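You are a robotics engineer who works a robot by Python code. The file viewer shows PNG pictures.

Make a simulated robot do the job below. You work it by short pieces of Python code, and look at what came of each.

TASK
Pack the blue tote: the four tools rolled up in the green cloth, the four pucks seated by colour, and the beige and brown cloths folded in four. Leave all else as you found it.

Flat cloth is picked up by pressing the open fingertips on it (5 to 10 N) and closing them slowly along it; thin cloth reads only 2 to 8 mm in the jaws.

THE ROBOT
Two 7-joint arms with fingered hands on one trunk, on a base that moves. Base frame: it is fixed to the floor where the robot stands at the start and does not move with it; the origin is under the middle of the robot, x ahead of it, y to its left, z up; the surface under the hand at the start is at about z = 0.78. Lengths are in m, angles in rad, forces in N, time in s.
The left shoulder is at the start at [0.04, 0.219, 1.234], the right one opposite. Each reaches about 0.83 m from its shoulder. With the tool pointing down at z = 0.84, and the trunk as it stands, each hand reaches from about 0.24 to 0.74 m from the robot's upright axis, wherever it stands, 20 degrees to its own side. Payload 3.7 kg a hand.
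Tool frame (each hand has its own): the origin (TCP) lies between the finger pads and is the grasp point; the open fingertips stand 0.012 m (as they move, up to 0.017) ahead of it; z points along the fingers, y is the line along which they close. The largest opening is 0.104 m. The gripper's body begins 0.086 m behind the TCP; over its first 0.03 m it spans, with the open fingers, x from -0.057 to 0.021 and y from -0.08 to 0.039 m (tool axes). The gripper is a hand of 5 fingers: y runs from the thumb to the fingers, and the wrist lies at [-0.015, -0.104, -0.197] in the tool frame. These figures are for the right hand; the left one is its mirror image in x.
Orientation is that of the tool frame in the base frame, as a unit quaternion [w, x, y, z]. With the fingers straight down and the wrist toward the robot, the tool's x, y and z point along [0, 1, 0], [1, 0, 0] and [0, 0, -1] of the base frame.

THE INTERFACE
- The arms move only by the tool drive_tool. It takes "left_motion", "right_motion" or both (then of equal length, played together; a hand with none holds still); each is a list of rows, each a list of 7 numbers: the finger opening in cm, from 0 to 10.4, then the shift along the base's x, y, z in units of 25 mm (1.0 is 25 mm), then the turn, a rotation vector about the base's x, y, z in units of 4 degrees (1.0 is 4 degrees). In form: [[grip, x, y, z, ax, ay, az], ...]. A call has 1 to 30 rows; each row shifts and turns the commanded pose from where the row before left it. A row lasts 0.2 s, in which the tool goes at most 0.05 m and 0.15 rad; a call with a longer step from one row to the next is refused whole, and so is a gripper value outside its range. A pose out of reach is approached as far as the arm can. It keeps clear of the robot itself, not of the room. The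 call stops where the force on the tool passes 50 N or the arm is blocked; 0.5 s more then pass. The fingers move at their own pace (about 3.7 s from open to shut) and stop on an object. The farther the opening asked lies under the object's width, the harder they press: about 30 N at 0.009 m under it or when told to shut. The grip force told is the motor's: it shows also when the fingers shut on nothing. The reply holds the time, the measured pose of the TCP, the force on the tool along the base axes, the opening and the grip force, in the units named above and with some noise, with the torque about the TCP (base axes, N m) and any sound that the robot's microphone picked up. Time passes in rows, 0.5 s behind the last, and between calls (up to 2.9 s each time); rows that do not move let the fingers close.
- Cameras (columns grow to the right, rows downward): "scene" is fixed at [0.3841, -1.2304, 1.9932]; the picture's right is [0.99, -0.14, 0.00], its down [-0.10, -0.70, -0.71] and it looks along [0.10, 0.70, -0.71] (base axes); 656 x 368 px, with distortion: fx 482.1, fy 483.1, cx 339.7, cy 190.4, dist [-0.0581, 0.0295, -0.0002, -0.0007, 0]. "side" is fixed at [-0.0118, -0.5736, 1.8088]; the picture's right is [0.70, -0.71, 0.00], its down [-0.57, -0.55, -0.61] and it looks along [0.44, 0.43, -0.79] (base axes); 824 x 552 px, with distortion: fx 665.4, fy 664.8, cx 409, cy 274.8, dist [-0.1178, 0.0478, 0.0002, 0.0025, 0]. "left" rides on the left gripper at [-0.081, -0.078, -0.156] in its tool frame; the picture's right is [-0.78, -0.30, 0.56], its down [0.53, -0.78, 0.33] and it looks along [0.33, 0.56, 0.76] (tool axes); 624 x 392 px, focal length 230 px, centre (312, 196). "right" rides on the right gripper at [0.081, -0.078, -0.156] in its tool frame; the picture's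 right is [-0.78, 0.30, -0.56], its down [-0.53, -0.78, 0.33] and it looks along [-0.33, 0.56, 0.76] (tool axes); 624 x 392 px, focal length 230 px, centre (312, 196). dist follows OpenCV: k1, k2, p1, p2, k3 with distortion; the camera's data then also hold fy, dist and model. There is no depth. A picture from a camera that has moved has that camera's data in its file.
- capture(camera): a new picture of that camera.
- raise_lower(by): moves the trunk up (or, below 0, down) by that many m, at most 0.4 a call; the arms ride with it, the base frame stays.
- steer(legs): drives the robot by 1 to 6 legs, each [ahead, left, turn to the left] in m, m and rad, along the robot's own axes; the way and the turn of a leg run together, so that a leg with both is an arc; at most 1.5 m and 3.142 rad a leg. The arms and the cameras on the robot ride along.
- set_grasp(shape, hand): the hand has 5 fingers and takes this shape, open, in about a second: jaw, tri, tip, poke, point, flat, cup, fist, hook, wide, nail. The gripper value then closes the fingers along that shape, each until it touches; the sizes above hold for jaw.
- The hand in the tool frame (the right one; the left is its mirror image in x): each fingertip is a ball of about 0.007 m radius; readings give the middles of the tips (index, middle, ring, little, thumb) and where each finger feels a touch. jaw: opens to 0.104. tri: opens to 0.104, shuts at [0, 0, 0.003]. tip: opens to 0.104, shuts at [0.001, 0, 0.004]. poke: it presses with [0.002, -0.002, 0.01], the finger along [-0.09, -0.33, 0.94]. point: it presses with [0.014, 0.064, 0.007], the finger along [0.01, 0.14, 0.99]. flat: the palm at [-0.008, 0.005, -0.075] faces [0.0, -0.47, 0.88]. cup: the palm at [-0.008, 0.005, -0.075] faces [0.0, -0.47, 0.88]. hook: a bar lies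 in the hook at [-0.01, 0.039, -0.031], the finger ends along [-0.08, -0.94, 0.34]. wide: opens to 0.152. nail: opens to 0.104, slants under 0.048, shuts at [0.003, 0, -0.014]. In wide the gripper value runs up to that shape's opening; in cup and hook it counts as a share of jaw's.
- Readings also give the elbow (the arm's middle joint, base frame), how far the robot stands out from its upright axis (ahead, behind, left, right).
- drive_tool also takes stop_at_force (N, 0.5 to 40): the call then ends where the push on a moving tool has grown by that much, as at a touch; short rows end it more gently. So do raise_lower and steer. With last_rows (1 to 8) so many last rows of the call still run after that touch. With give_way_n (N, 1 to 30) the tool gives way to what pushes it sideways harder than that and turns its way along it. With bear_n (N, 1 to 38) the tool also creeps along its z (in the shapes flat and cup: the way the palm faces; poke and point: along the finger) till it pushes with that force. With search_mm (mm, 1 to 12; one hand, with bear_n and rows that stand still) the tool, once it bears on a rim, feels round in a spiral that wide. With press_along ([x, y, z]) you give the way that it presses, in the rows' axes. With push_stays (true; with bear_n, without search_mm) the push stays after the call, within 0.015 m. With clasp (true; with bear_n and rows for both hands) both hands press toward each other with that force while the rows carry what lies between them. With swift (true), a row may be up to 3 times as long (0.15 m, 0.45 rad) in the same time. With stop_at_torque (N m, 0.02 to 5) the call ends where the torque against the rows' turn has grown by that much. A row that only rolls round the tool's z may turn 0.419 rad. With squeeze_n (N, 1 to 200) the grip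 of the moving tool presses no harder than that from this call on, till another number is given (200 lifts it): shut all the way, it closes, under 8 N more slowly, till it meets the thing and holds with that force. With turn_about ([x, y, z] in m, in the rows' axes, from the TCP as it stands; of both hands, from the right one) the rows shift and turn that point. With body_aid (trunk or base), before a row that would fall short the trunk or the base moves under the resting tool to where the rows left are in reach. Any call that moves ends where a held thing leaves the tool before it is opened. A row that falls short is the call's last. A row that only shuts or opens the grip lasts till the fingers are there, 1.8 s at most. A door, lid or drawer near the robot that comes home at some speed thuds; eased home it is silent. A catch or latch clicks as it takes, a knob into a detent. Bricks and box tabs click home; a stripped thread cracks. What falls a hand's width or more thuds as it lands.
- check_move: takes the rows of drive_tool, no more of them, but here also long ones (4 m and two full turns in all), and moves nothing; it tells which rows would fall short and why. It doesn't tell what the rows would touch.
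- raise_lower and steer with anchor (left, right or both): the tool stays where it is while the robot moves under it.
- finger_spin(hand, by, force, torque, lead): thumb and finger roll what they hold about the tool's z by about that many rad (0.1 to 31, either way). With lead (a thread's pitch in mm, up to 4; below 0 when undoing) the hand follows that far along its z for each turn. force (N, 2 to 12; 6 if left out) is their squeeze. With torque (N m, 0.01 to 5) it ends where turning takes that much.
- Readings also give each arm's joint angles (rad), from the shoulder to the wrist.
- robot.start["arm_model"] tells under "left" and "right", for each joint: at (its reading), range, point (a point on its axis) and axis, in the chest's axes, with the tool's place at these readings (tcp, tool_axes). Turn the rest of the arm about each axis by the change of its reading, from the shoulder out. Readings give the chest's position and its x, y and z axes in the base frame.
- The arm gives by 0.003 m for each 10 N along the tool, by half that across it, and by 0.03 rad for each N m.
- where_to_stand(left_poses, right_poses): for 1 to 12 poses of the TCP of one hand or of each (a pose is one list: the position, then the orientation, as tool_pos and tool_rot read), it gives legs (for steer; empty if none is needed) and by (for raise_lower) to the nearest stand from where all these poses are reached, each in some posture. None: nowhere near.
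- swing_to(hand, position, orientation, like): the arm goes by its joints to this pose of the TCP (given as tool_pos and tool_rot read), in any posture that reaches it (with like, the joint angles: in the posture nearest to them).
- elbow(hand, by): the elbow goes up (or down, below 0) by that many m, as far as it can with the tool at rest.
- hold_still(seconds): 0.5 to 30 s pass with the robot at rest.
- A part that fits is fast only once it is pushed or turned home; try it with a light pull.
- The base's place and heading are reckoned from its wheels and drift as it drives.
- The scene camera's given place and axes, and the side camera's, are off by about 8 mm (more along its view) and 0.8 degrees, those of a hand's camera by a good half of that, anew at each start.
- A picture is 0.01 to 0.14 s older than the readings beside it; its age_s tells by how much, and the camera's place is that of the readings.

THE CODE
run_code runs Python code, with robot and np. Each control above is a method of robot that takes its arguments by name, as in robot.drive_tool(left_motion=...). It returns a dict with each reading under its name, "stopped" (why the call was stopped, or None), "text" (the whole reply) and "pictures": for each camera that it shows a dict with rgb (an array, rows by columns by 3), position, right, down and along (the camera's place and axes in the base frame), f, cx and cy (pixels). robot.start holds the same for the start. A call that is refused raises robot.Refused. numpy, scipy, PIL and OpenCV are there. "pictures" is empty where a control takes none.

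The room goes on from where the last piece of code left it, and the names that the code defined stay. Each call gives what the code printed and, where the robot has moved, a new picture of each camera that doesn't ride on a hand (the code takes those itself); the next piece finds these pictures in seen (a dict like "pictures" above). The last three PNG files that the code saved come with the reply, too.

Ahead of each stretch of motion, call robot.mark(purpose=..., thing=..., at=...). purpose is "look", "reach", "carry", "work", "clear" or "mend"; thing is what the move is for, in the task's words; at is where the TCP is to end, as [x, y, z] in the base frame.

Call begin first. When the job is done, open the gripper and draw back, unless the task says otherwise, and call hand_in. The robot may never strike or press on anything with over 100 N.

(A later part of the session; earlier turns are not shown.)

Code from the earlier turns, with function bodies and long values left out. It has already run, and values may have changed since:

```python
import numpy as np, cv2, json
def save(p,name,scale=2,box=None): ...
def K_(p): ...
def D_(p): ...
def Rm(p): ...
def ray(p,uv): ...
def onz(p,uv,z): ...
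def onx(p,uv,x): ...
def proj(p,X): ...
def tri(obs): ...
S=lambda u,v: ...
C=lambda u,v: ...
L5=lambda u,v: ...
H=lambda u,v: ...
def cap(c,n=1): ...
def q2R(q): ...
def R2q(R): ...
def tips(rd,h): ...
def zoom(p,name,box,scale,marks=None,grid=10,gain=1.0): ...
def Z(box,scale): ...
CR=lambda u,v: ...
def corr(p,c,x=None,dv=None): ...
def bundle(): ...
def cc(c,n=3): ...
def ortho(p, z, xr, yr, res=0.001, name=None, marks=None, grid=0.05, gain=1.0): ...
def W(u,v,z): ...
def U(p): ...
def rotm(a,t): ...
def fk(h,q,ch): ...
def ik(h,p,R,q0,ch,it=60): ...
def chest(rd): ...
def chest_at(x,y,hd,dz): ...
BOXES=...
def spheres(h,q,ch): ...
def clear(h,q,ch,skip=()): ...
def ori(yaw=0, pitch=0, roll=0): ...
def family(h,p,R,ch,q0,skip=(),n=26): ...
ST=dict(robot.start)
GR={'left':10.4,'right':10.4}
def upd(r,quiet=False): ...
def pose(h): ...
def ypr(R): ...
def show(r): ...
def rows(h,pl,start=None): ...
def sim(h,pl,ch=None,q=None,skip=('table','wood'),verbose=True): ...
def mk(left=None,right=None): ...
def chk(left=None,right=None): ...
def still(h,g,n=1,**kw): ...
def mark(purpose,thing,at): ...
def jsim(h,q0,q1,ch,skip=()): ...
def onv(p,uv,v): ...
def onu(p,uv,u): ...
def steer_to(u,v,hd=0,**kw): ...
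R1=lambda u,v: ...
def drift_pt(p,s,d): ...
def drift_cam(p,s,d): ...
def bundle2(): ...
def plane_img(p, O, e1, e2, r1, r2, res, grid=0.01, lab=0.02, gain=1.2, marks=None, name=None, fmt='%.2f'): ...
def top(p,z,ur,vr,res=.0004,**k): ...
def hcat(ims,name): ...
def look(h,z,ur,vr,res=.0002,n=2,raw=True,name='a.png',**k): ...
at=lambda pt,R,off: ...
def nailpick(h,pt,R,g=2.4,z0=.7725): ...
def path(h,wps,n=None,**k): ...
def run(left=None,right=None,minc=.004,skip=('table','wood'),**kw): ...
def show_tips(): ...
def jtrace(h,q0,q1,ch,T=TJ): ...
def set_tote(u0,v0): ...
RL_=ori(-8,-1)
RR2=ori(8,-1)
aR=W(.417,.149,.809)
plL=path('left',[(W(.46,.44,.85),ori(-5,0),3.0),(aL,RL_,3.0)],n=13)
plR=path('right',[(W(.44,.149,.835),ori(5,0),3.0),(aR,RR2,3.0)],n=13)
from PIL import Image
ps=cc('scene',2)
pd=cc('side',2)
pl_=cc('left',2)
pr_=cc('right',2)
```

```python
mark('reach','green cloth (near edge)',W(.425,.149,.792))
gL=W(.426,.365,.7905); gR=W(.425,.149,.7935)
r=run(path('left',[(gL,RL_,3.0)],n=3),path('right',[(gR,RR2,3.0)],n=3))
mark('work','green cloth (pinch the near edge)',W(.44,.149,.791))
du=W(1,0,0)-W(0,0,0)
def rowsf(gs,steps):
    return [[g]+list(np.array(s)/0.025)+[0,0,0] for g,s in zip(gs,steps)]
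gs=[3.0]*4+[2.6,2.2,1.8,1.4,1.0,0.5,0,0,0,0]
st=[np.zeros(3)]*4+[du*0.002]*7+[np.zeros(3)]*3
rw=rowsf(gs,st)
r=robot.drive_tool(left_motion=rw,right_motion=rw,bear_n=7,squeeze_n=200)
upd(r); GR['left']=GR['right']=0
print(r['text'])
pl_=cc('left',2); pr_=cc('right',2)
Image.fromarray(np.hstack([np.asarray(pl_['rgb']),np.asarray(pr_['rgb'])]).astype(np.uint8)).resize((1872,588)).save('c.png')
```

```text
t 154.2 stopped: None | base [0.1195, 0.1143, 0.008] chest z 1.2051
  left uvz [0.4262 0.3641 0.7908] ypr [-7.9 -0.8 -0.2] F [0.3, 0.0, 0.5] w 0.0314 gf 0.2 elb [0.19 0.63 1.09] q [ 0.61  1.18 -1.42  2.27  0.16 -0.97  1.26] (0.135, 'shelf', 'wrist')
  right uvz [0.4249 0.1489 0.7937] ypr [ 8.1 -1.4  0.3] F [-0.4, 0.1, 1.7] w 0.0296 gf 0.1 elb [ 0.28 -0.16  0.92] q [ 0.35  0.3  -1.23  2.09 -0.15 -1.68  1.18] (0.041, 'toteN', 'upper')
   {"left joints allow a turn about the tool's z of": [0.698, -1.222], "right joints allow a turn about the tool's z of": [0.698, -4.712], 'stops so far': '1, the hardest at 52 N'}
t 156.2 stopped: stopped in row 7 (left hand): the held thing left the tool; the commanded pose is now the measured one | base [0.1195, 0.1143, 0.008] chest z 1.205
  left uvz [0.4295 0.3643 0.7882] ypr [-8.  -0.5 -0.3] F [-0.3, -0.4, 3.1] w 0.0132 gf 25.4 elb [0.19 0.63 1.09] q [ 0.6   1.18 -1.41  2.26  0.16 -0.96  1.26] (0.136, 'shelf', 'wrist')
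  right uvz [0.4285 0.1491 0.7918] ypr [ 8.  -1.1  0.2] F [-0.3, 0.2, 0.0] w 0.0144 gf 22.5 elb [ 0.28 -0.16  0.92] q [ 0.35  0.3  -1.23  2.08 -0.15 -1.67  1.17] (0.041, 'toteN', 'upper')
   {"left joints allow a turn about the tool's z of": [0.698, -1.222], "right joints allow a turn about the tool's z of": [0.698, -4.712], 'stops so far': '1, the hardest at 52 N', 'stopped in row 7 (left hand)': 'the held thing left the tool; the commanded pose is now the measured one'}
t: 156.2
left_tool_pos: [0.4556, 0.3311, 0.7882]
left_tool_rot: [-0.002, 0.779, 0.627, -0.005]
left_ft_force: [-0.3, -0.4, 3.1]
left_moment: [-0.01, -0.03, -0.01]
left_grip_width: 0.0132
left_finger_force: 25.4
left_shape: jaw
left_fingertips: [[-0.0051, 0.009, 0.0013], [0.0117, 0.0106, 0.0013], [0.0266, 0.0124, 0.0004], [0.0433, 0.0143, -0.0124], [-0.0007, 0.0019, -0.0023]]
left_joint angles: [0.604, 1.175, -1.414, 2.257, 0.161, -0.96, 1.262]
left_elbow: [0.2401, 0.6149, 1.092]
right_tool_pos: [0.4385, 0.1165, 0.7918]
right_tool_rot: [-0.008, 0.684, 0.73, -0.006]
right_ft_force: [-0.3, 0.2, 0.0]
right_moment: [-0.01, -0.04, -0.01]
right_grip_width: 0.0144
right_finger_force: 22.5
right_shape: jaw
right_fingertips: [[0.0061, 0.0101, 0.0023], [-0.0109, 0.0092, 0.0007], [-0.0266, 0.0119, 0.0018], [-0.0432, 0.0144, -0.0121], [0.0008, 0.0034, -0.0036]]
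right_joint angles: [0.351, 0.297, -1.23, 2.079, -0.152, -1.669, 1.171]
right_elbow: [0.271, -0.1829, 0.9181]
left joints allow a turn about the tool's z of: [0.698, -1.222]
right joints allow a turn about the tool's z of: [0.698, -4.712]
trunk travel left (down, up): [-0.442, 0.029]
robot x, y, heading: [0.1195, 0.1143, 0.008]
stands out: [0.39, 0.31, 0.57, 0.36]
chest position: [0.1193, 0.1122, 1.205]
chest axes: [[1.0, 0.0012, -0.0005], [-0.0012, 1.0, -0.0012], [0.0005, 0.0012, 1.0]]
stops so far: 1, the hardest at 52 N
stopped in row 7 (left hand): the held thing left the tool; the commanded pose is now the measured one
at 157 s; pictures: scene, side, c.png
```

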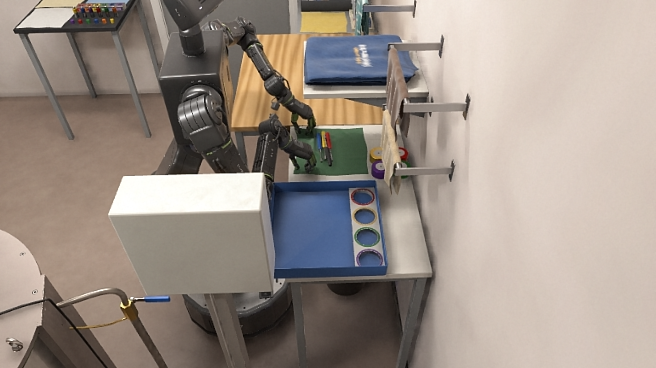

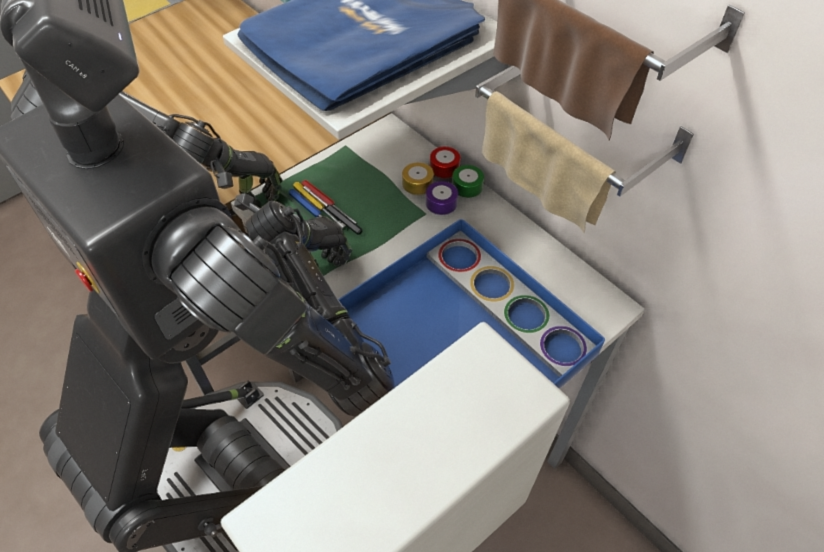

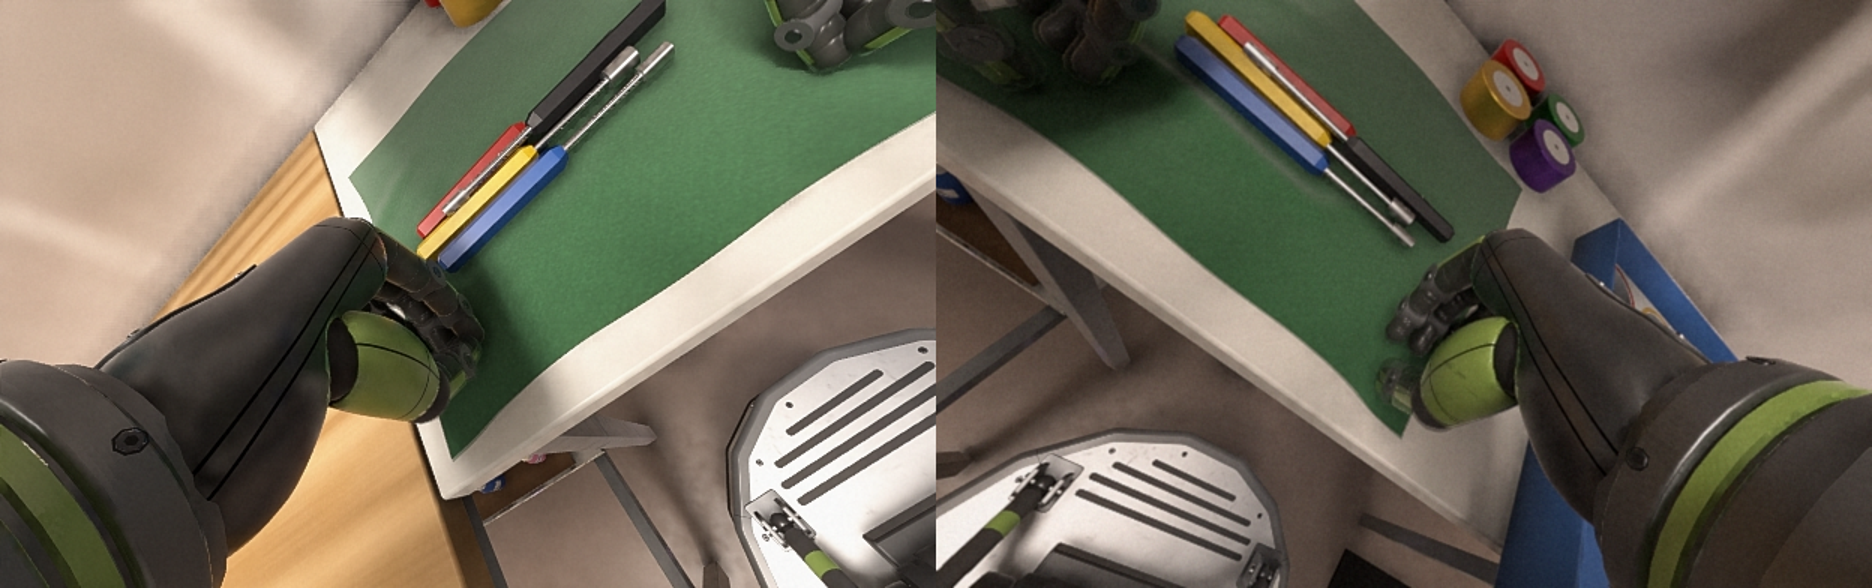

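```python
r=robot.capture(camera='left')
print(r['text'])
pl_=cc('left',3); pr_=cc('right',3)
A=np.asarray(pl_['rgb']).astype(float); B=np.asarray(pr_['rgb']).astype(float)
g=lambda x: (255*(x/255)**0.6).astype(np.uint8)
Image.fromarray(np.hstack([g(A[150:340,220:420]),g(B[150:340,204:404])])).resize((1600,760),Image.LANCZOS).save('c.png')
```

```text
taken
at 157 s; pictures: c.png
```

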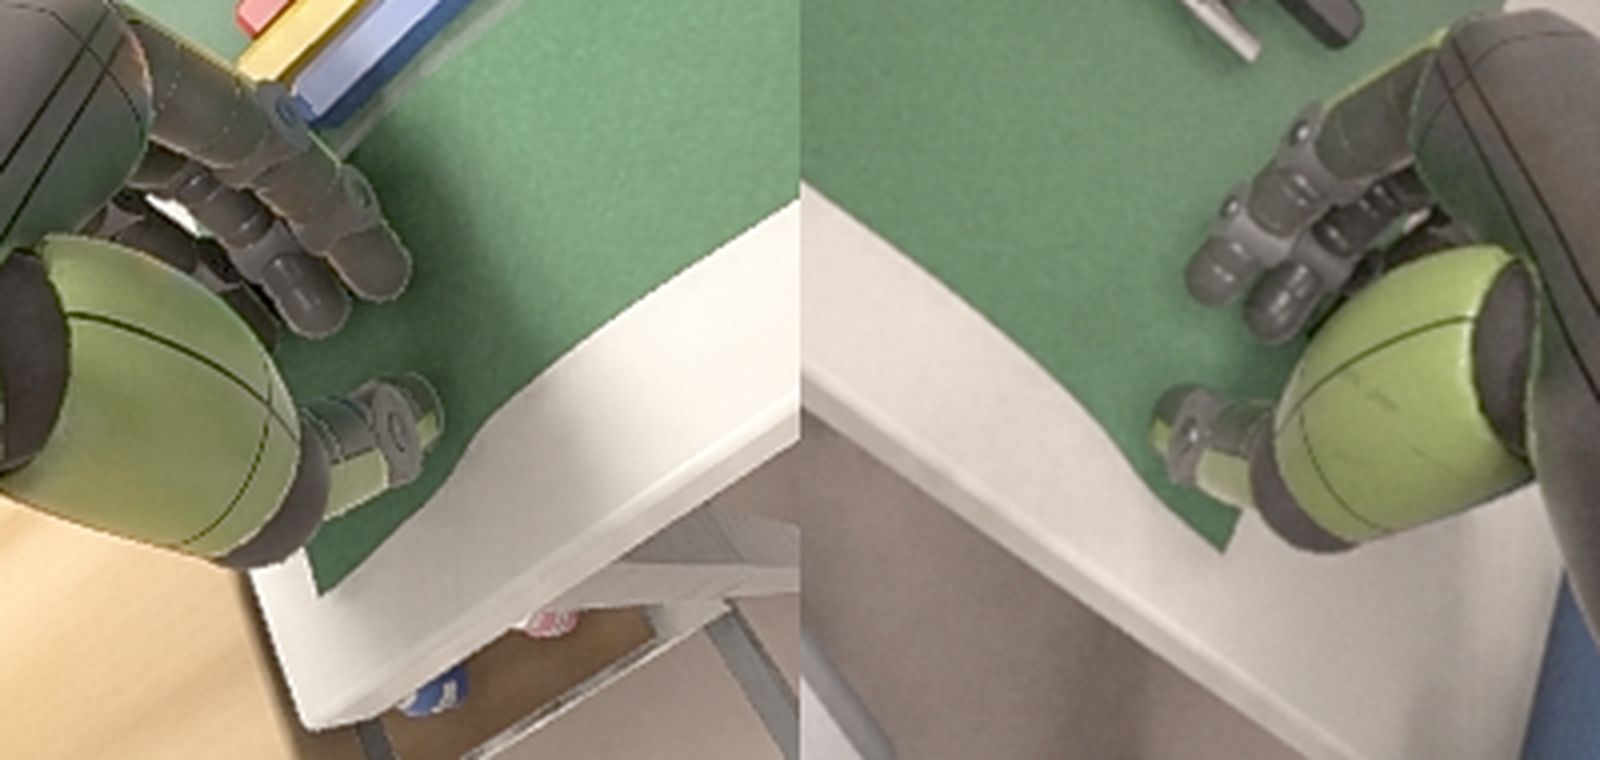

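```python
gs=[1.8]*3+[0]*6
st=[np.zeros(3)]*3+[du*0.002]*3+[np.zeros(3)]*3
rw=rowsf(gs,st)
r=robot.drive_tool(left_motion=rw,right_motion=rw,bear_n=7)
upd(r); GR['left']=GR['right']=0
print(r['text'])
def hands(name='c.png',n=2,gam=0.7,crop=None,sc=1.5):
    global pl_,pr_
    pl_=cc('left',n); pr_=cc('right',n)
    A=np.asarray(pl_['rgb']).astype(float); B=np.asarray(pr_['rgb']).astype(float)
    g=lambda x: (255*(np.clip(x,0,255)/255)**gam).astype(np.uint8)
    if crop:
        y0,y1,x0,x1=crop
        im=np.hstack([g(A[y0:y1,x0:x1]),g(B[y0:y1,624-x1:624-x0])])
    else: im=np.hstack([g(A),g(B)])
    Image.fromarray(im).resize((int(im.shape[1]*sc),int(im.shape[0]*sc)),Image.LANCZOS).save(name)
hands(crop=(150,340,220,420),sc=4)
```

```text
t 159.3 stopped: None | base [0.1195, 0.1143, 0.008] chest z 1.2051
  left uvz [0.4352 0.3625 0.791 ] ypr [-8.  -0.4 -0.4] F [0.0, -3.3, 6.2] w 0.0 gf 29.3 elb [0.2  0.63 1.09] q [ 0.62  1.17 -1.41  2.25  0.18 -0.96  1.25] (0.13, 'shelf', 'wrist')
  right uvz [0.434  0.151  0.7936] ypr [ 8.2 -0.9  0.4] F [-0.7, 2.9, 4.9] w 0.0 gf 30.0 elb [ 0.29 -0.16  0.92] q [ 0.36  0.29 -1.22  2.07 -0.14 -1.66  1.16] (0.041, 'toteN', 'upper')
   {'left_mean force': [-0.36, -1.07, 6.72], 'right_mean force': [-0.25, 1.75, 6.71], 'right_touch': [None, [-0.0099, 0.0012, 0.012], None, None, None], "left joints allow a turn about the tool's z of": [0.698, -1.222], "right joints allow a turn about the tool's z of": [0.698, -4.538], 'stops so far': '1, the hardest at 52 N'}
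t: 159.3
left_tool_pos: [0.4612, 0.3288, 0.791]
left_tool_rot: [0.0, 0.779, 0.627, -0.005]
left_ft_force: [0.0, -3.3, 6.2]
left_mean force: [-0.36, -1.07, 6.72]
left_moment: [0.0, 0.03, 0.0]
left_grip_width: 0.0
left_finger_force: 29.3
left_shape: jaw
left_fingertips: [[-0.0064, 0.0019, 0.0037], [0.0127, 0.0045, 0.004], [0.0276, 0.0006, -0.0006], [0.0422, 0.001, -0.0122], [0.0022, -0.0011, 0.0021]]
left_joint angles: [0.62, 1.166, -1.407, 2.248, 0.185, -0.958, 1.248]
left_elbow: [0.2439, 0.6141, 1.0909]
right_tool_pos: [0.4441, 0.118, 0.7936]
right_tool_rot: [-0.008, 0.683, 0.731, -0.003]
right_ft_force: [-0.7, 2.9, 4.9]
right_mean force: [-0.25, 1.75, 6.71]
right_moment: [-0.06, -0.05, 0.01]
right_grip_width: 0.0
right_finger_force: 30.0
right_shape: jaw
right_fingertips: [[0.0068, 0.0003, 0.003], [-0.0139, 0.0043, 0.0043], [-0.0281, -0.0007, 0.0005], [-0.0424, 0.0009, -0.0122], [-0.0031, 0.002, 0.0024]]
right_touch: [-, [-0.0099, 0.0012, 0.012], -, -, -]
right_joint angles: [0.36, 0.291, -1.218, 2.068, -0.138, -1.66, 1.162]
right_elbow: [0.2741, -0.1809, 0.919]
left joints allow a turn about the tool's z of: [0.698, -1.222]
right joints allow a turn about the tool's z of: [0.698, -4.538]
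trunk travel left (down, up): [-0.442, 0.029]
robot x, y, heading: [0.1195, 0.1143, 0.008]
stands out: [0.39, 0.31, 0.57, 0.36]
chest position: [0.1184, 0.1119, 1.2051]
chest axes: [[1.0, 0.0012, 0.0002], [-0.0012, 1.0, -0.0009], [-0.0002, 0.0009, 1.0]]
stops so far: 1, the hardest at 52 N
at 160 s; pictures: scene, side, c.png
```

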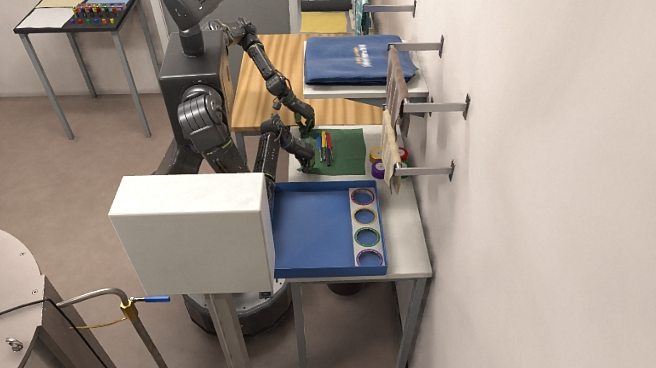

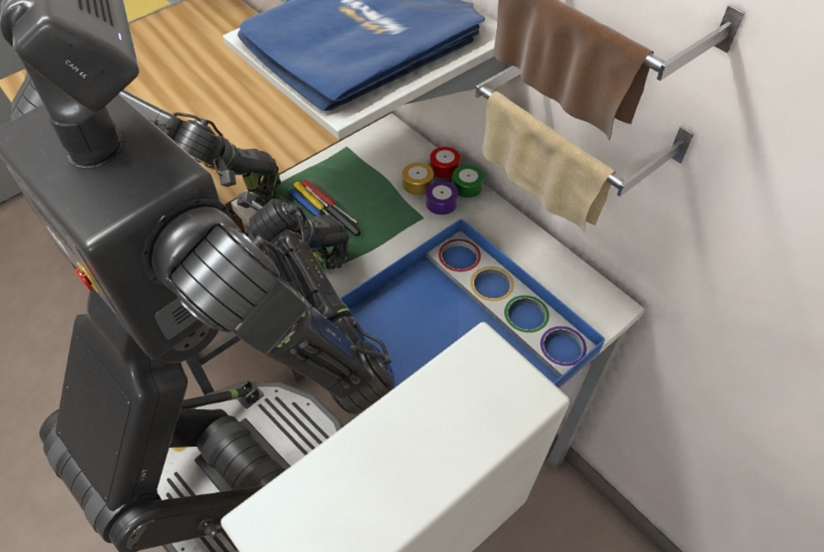

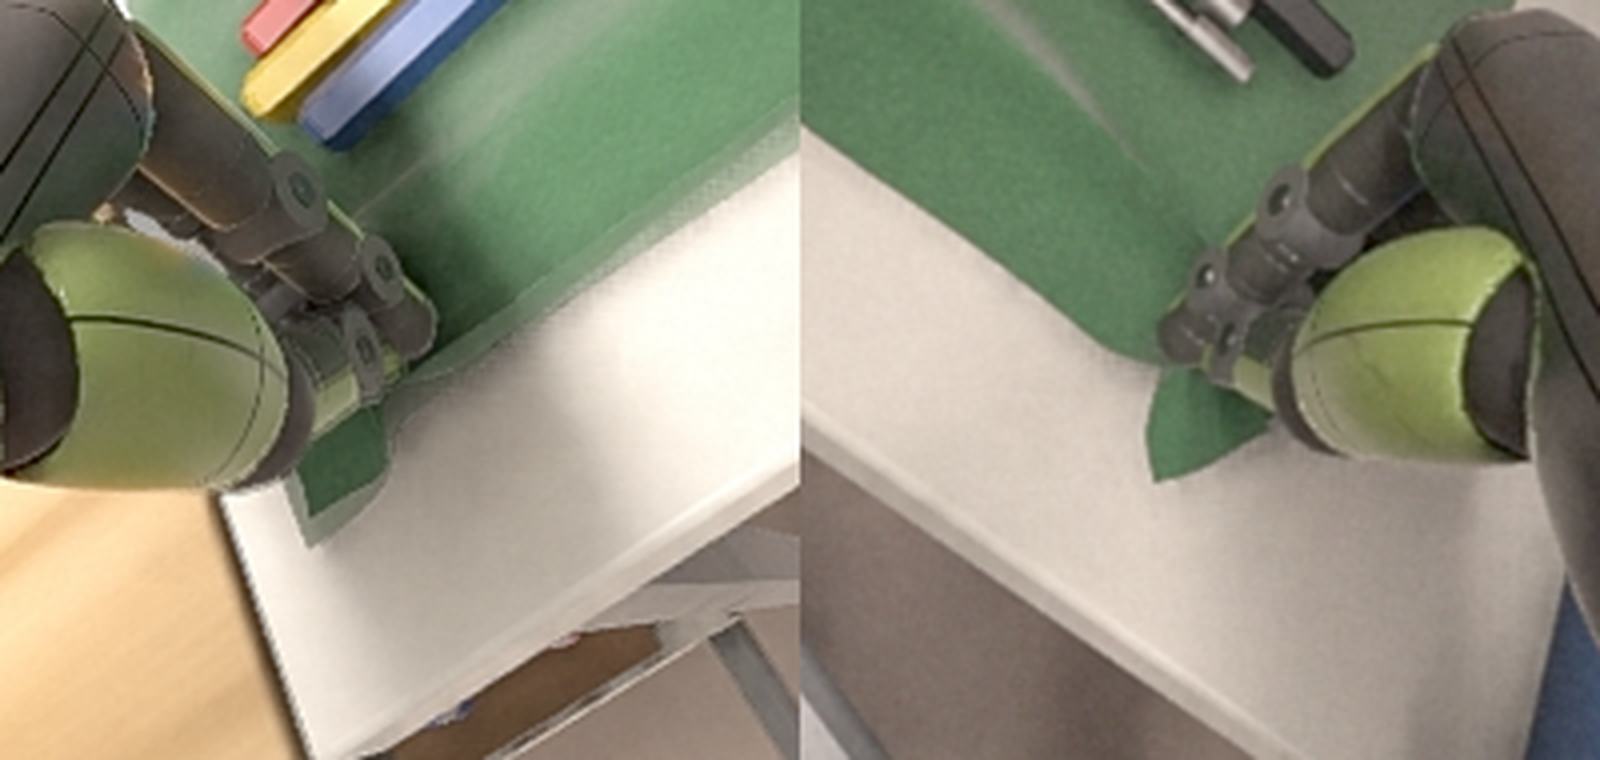

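```python
hands(n=3)
a=top(pl_,0.786,(0.38,0.70),(0.10,0.42),0.0004,name='a.png')
b=top(pr_,0.789,(0.38,0.70),(0.10,0.42),0.0004,name='b.png')
```

```text
at 160 s; pictures: c.png, a.png, b.png
```

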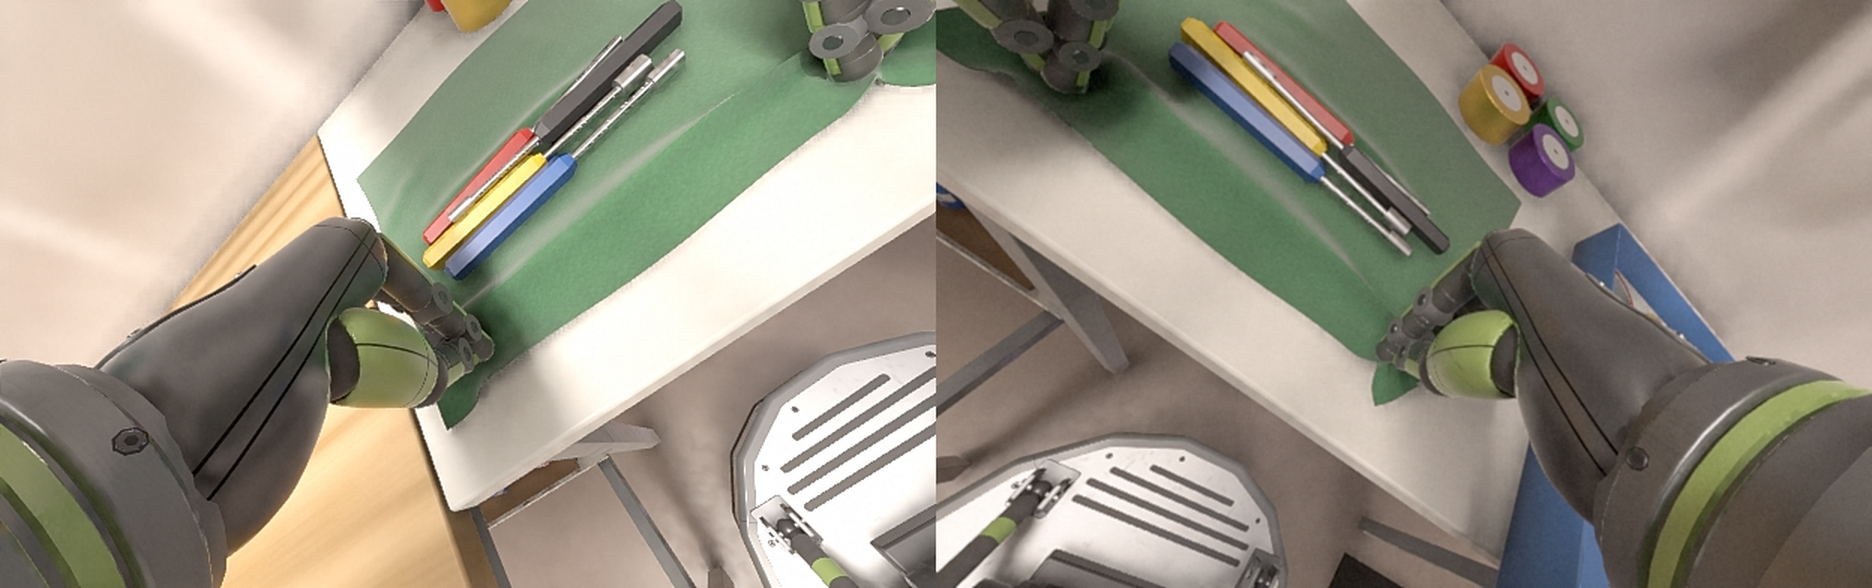

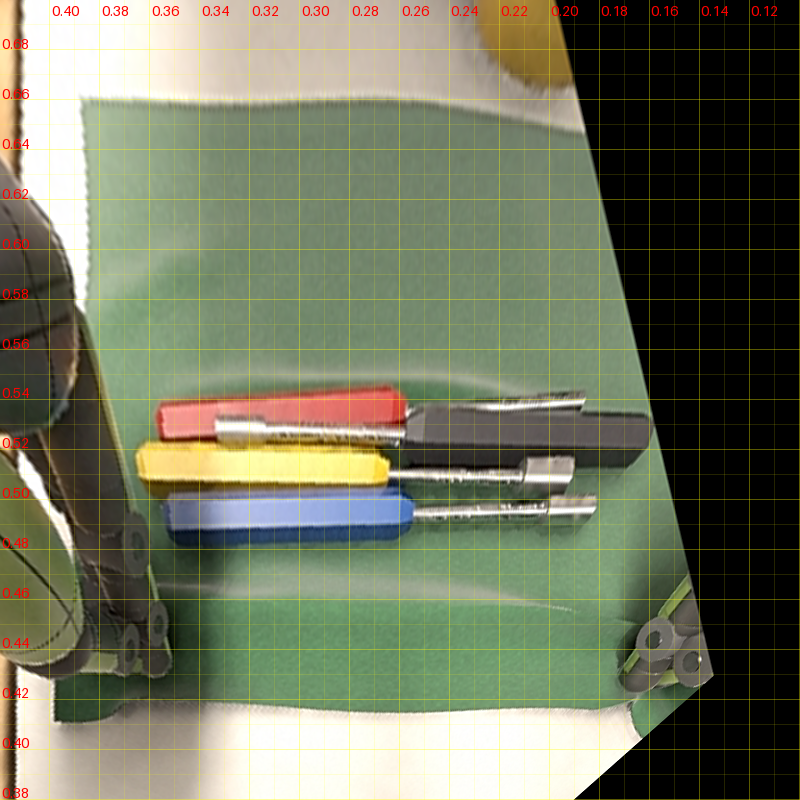

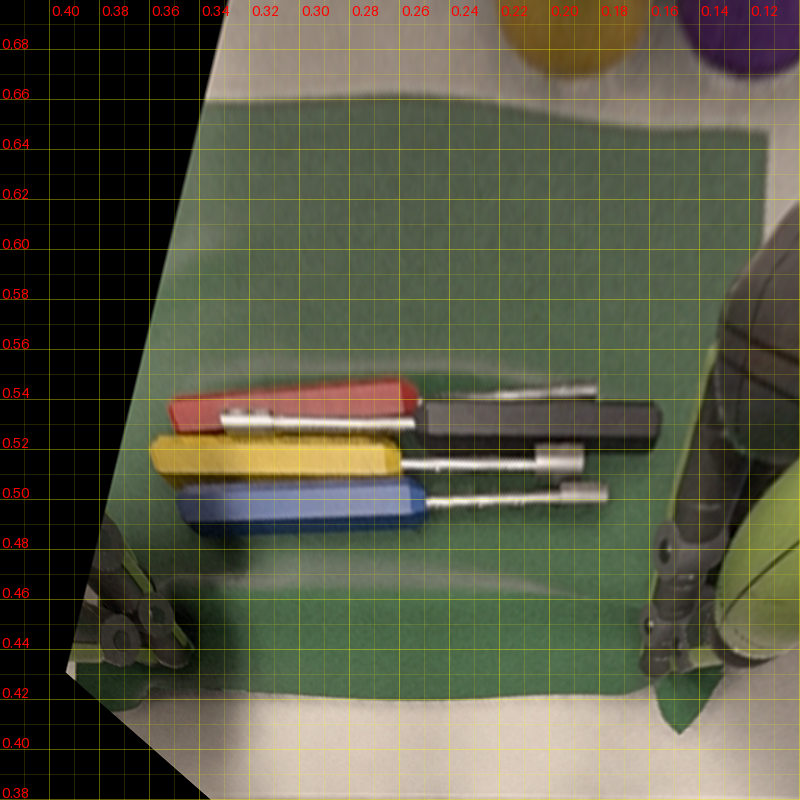

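```python
mark('work','green cloth (roll the near edge over the tools)',W(.556,.15,.808))
vL=.364; vR=.150
wl=[(W(.442,vL,.815),ori(-8,-2),0),(W(.462,vL,.840),ori(-8,-6),0),(W(.487,vL,.850),ori(-8,-10),0)]
wr=[(W(.441,vR,.818),ori(8,-2),0),(W(.461,vR,.843),ori(8,-6),0),(W(.486,vR,.853),ori(8,-10),0)]
pL=path('left',wl,n=7); pR=path('right',wr,n=7)
wl2=[(W(.52,vL,.844),ori(-8,-15),0),(W(.547,vL,.822),ori(-8,-20),0),(W(.558,vL,.802),ori(-8,-22),0)]
wr2=[(W(.519,vR,.847),ori(8,-15),0),(W(.546,vR,.825),ori(8,-20),0),(W(.557,vR,.805),ori(8,-22),0)]
chk(pL+path('left',wl2,n=7,start=pL[-1]),pR+path('right',wr2,n=7,start=pR[-1]))
```

```text
Traceback (most recent call last):
  File "code77", line 8, in <module>
    chk(pL+path('left',wl2,n=7,start=pL[-1]),pR+path('right',wr2,n=7,start=pR[-1]))
           ~~~~^^^^^^^^^^^^^^^^^^^^^^^^^^^^^
  File "code40", line 5, in path
    pl=_path(h,wps,n=n,**k); rw=np.array(rows(h,pl,k.get('start')))
  File "code10", line 25, in path
    p0,Rs=pose(h) if start is None else start; ps=[p0];Rl=[Rs];gs=[GR[h]]
    ^^^^^
ValueError: too many values to unpack (expected 2)
at 160 s; pictures: none, as the robot has not moved
```

```python
pL2=path('left',wl2,n=7,start=pL[-1][:2]); pR2=path('right',wr2,n=7,start=pR[-1][:2])
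chk(pL+pL2,pR+pR2)
for a,b in zip(pL+pL2,pR+pR2):
    print(np.round(U(a[0]),3),np.round(ypr(a[1]),0),round(a[2],1),'|',np.round(U(b[0]),3),np.round(ypr(b[1]),0),round(b[2],1))
```

```text
sim left 14 rows worst (0.027, 'shelf', 'wrist', 7) ikerr 0.0002 elbow [0.32 0.57 1.08] q [ 1.01  0.78 -1.36  1.63  1.   -1.19  0.67]
 sim right 14 rows worst (0.024, 'shelf', 'wrist', 7) ikerr 0.0002 elbow [ 0.37 -0.1   0.96] q [ 0.66  0.12 -0.88  1.51  0.39 -1.67  0.81]
 check: ['every row is in reach']
[0.436 0.363 0.796] [-8. -1. -0.] 0 | [0.435 0.151 0.799] [ 8. -1.  0.] 0
[0.44  0.364 0.81 ] [-8. -2. -0.] 0 | [0.439 0.15  0.813] [ 8. -2.  0.] 0
[0.446 0.364 0.823] [-8. -3.  0.] 0 | [0.445 0.15  0.826] [ 8. -3.  0.] 0
[0.456 0.364 0.835] [-8. -5.  0.] 0 | [0.455 0.15  0.838] [ 8. -5. -0.] 0
[0.468 0.364 0.844] [-8. -7. -0.] 0 | [0.467 0.15  0.846] [ 8. -7.  0.] 0
[0.481 0.364 0.849] [-8. -9.  0.] 0 | [0.48  0.15  0.852] [ 8. -9.  0.] 0
[0.487 0.364 0.85 ] [ -8. -10.   0.] 0 | [0.486 0.15  0.853] [  8. -10.   0.] 0
[0.493 0.364 0.85 ] [ -8. -11.   0.] 0 | [0.492 0.15  0.853] [  8. -11.  -0.] 0
[0.509 0.364 0.847] [ -8. -13.   0.] 0 | [0.508 0.15  0.85 ] [  8. -13.   0.] 0
[0.523 0.364 0.843] [ -8. -16.   0.] 0 | [0.522 0.15  0.846] [  8. -16.   0.] 0
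[0.537 0.364 0.833] [ -8. -18.   0.] 0 | [0.536 0.15  0.836] [  8. -18.   0.] 0
[0.548 0.364 0.821] [ -8. -20.   0.] 0 | [0.547 0.15  0.824] [  8. -20.   0.] 0
[0.556 0.364 0.808] [ -8. -22.  -0.] 0 | [0.555 0.15  0.811] [  8. -22.   0.] 0
[0.558 0.364 0.802] [ -8. -22.  -0.] 0 | [0.557 0.15  0.805] [  8. -22.  -0.] 0
at 160 s; pictures: scene, side
```

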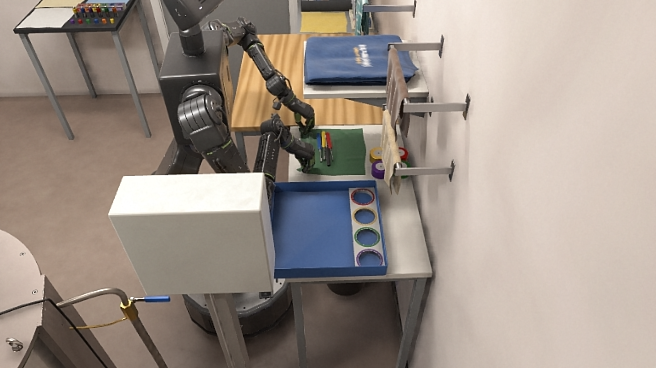

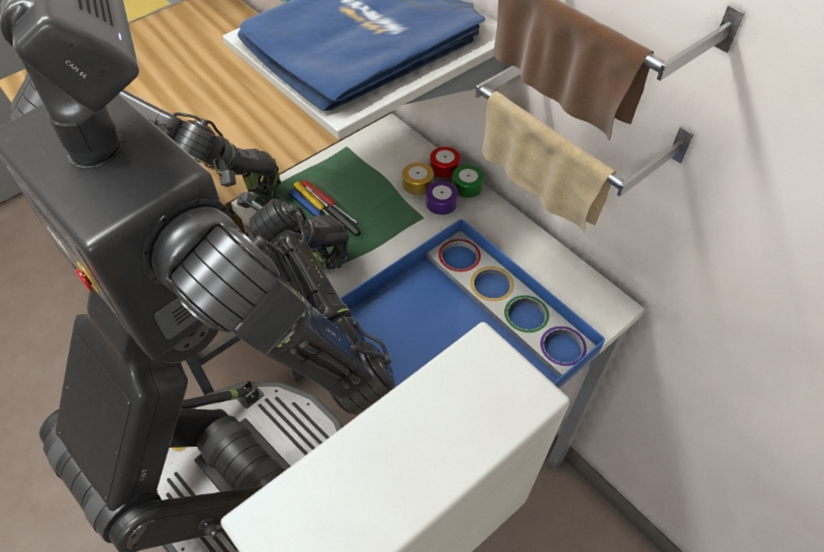

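```python
r=run(pL,pR)
print(ST['left_fingertips'],ST['right_fingertips'])
robot.capture(camera='left')
hands(n=1)
```

```text
t 161.6 stopped: None | base [0.1195, 0.1143, 0.008] chest z 1.205
  left uvz [0.4874 0.3659 0.8472] ypr [ -8. -10.  -0.] F [0.6, 0.2, -0.1] w 0.0 gf 3.3 elb [0.25 0.62 1.1 ] q [ 0.9   1.08 -1.32  2.15  0.74 -1.16  0.95] (0.031, 'shelf', 'wrist')
  right uvz [0.4871 0.1487 0.8506] ypr [  8.  -10.1   0. ] F [-0.7, 0.5, 0.3] w 0.0 gf 30.0 elb [ 0.35 -0.14  0.95] q [ 0.58  0.23 -1.04  2.    0.23 -1.82  1.05] (0.027, 'shelf', 'wrist')
   {"left joints allow a turn about the tool's z of": [3.665, -2.094], "right joints allow a turn about the tool's z of": [0.349, -4.189], 'stops so far': '1, the hardest at 52 N'}
[[-0.0083, 0.0031, 0.0041], [0.0122, 0.0043, 0.005], [0.0281, 0.0044, -0.0007], [0.0413, 0.0056, -0.0113], [0.0019, -0.0009, 0.0]] [[0.0068, 0.0003, 0.003], [-0.0139, 0.0043, 0.0043], [-0.0281, -0.0007, 0.0005], [-0.0424, 0.0009, -0.0122], [-0.002, 0.0044, 0.0012]]
at 162 s; pictures: scene, side, c.png
```

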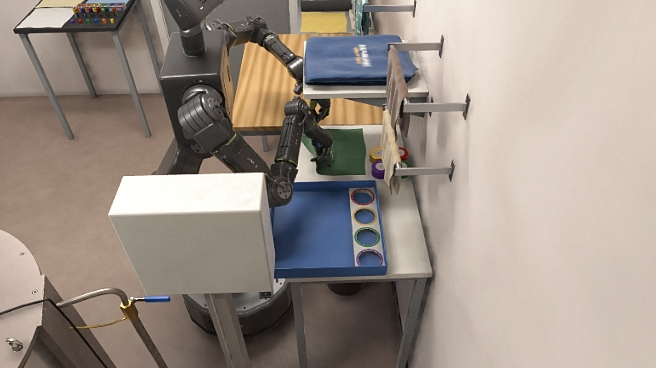

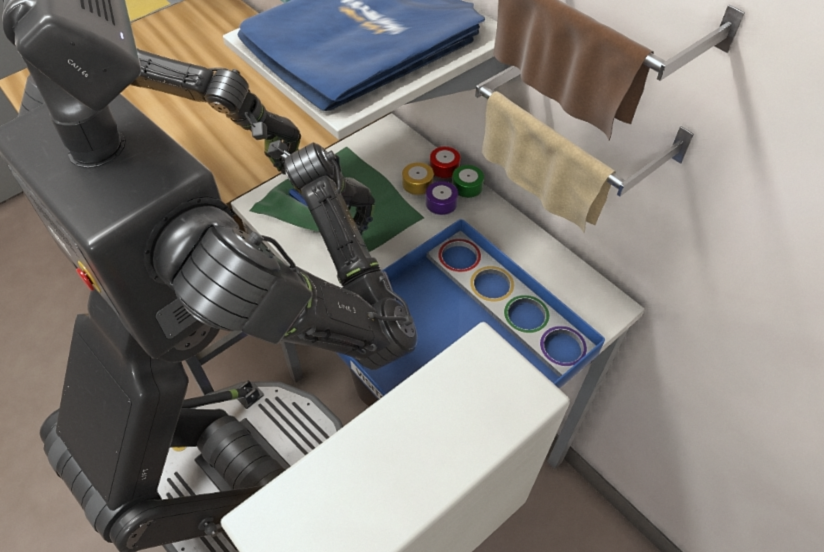

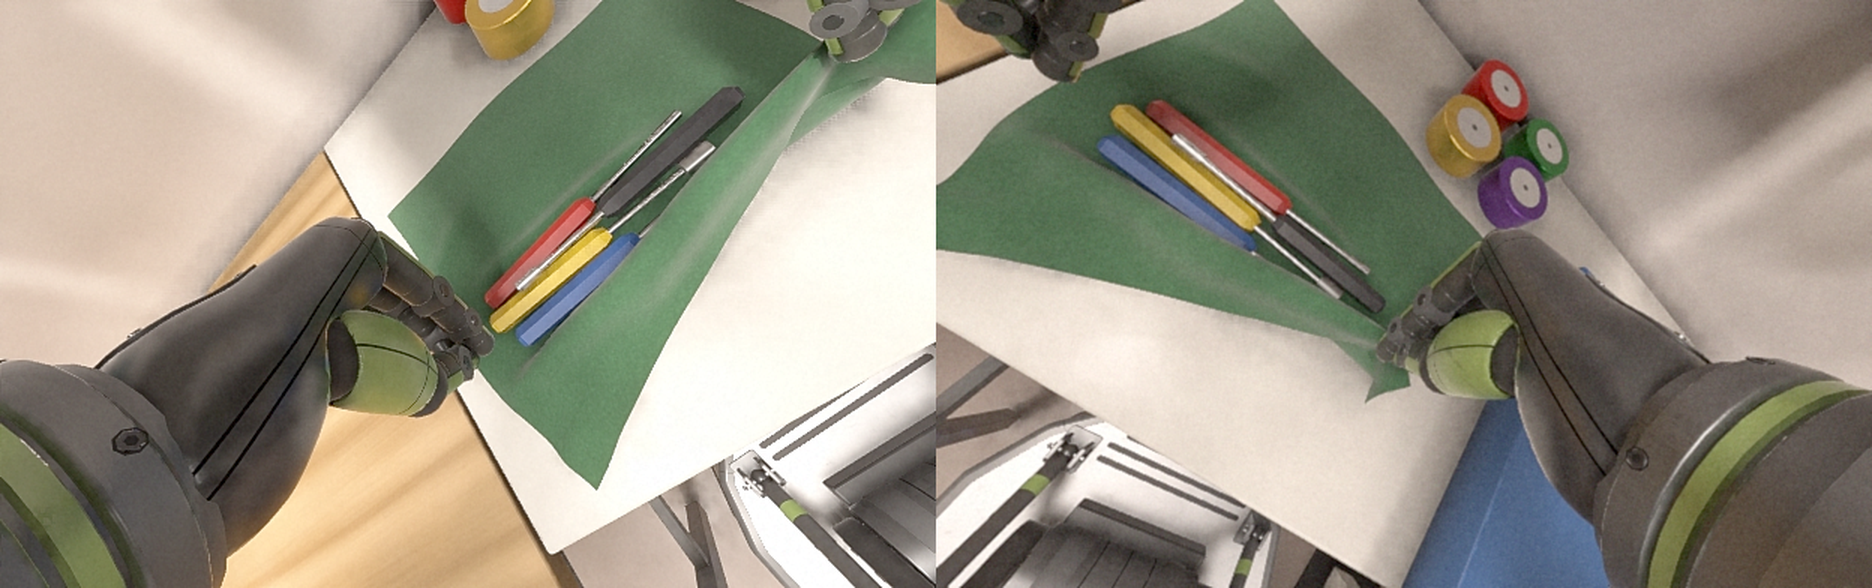

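```python
hands(n=3)
a=top(pl_,0.779,(0.37,0.60),(0.20,0.43),0.0003,name='a.png')
```

```text
at 162 s; pictures: c.png, a.png
```

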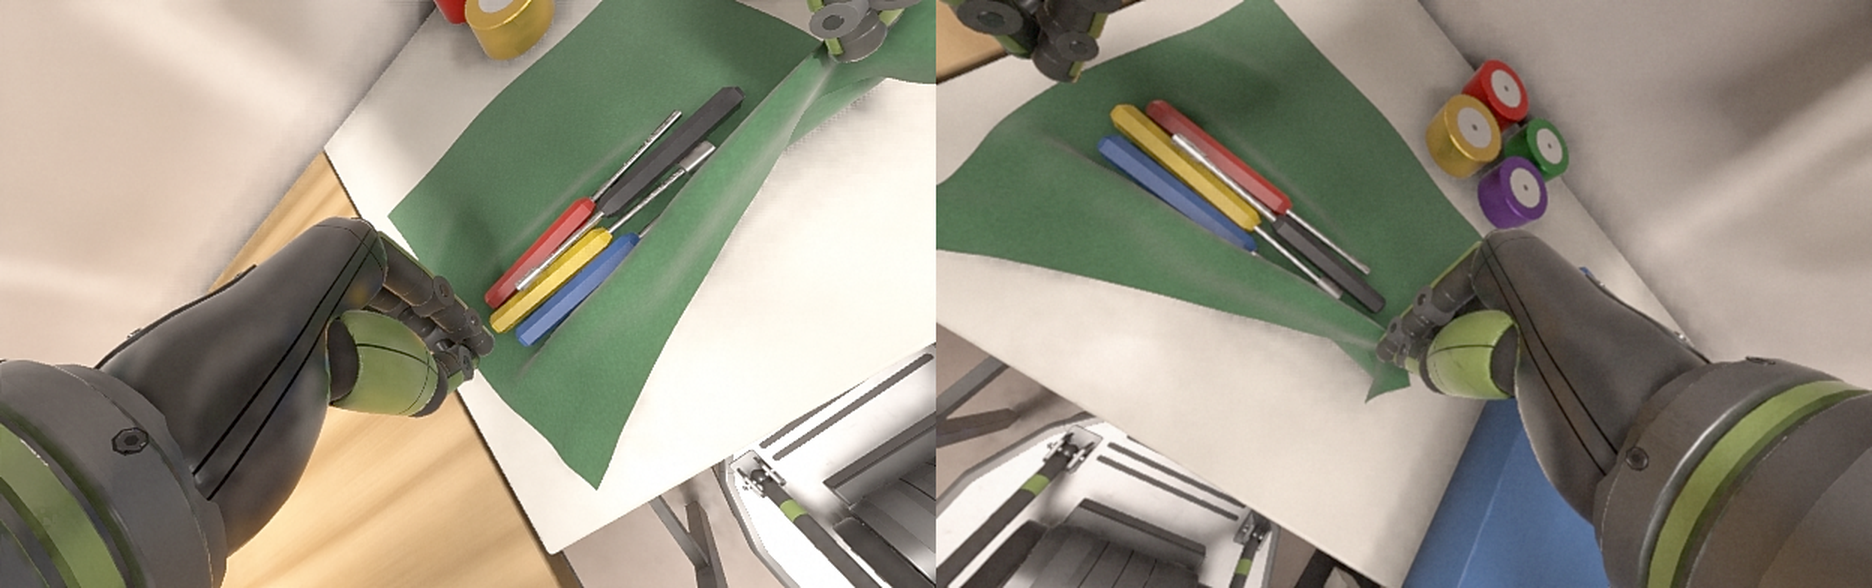

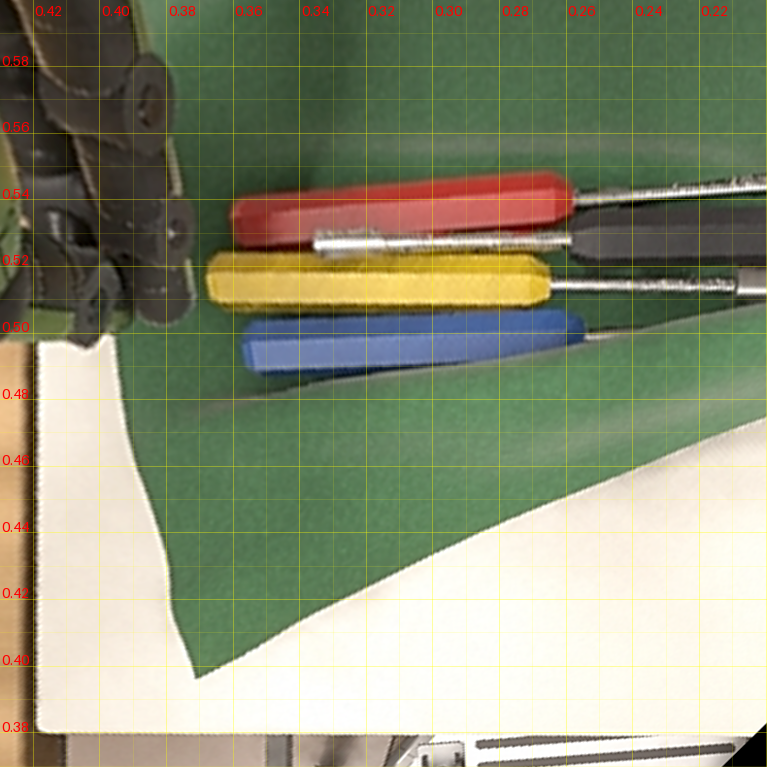

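```python
mark('mend','green cloth (pinch the left corner again)',W(.44,.355,.789))
pL=path('left',[(W(.452,.358,.832),ori(-8,-4),4.0),(W(.439,.355,.806),ori(-8,0),4.0),(W(.439,.355,.790),ori(-8,0),4.0)],n=9)
pL=[(p,R,4.0) for p,R,g in pL]
r=run(pL)
print(ST['left_fingertips'])
rw=rowsf([4.0]*4,[np.zeros(3)]*4)
r=robot.drive_tool(left_motion=rw,bear_n=8); upd(r)
print(ST['left_fingertips'],ST.get('left_touch'))
robot.capture(camera='left')
hands(n=1,crop=(120,360,200,440),sc=3)
```

```text
t 164.1 stopped: None | base [0.1195, 0.1143, 0.008] chest z 1.205
  left uvz [0.4397 0.3552 0.791 ] ypr [-7.8 -0.2  0.3] F [0.3, 0.4, 2.5] w 0.0382 gf 0.0 elb [0.2  0.63 1.08] q [ 0.63  1.13 -1.41  2.25  0.17 -1.01  1.25] (0.129, 'shelf', 'wrist')
  right uvz [0.4869 0.1484 0.8504] ypr [ 8.  -9.9 -0. ] F [-0.9, 0.4, 0.0] w 0.0 gf 30.1 elb [ 0.35 -0.14  0.95] q [ 0.58  0.23 -1.04  2.    0.23 -1.82  1.05] (0.028, 'shelf', 'wrist')
   {"left joints allow a turn about the tool's z of": [0.698, -1.222], 'stops so far': '1, the hardest at 52 N'}
[[-0.0057, 0.0267, 0.0039], [0.0115, 0.0263, 0.0042], [0.0279, 0.028, 0.0003], [0.0437, 0.0288, -0.0131], [0.0001, -0.0274, 0.0029]]
t 165.4 stopped: None | base [0.1195, 0.1143, 0.008] chest z 1.205
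  left uvz [0.4403 0.3544 0.79  ] ypr [-7.8 -0.   0.2] F [0.0, 0.3, 6.5] w 0.0416 gf 5.4 elb [0.2  0.63 1.08] q [ 0.62  1.13 -1.41  2.25  0.16 -1.    1.26] (0.13, 'shelf', 'wrist')
  right uvz [0.487  0.1486 0.8504] ypr [ 8.  -9.9 -0. ] F [-0.7, 0.2, -0.1] w 0.0 gf 29.9 elb [ 0.35 -0.14  0.95] q [ 0.58  0.23 -1.04  2.    0.23 -1.82  1.05] (0.028, 'shelf', 'wrist')
   {'left_mean force': [0.12, 0.37, 6.59], 'right_mean force': [-0.78, 0.42, 0.1], "left joints allow a turn about the tool's z of": [0.698, -1.222], 'stops so far': '1, the hardest at 52 N'}
[[-0.0055, 0.0263, 0.0034], [0.0116, 0.0273, 0.0027], [0.0279, 0.028, 0.0003], [0.0437, 0.0288, -0.0131], [0.0004, -0.0268, 0.0011]] [[-0.0026, 0.0065, -0.0143], None, None, None, [-0.0026, -0.0095, -0.0134]]
at 165 s; pictures: scene, side, c.png
```

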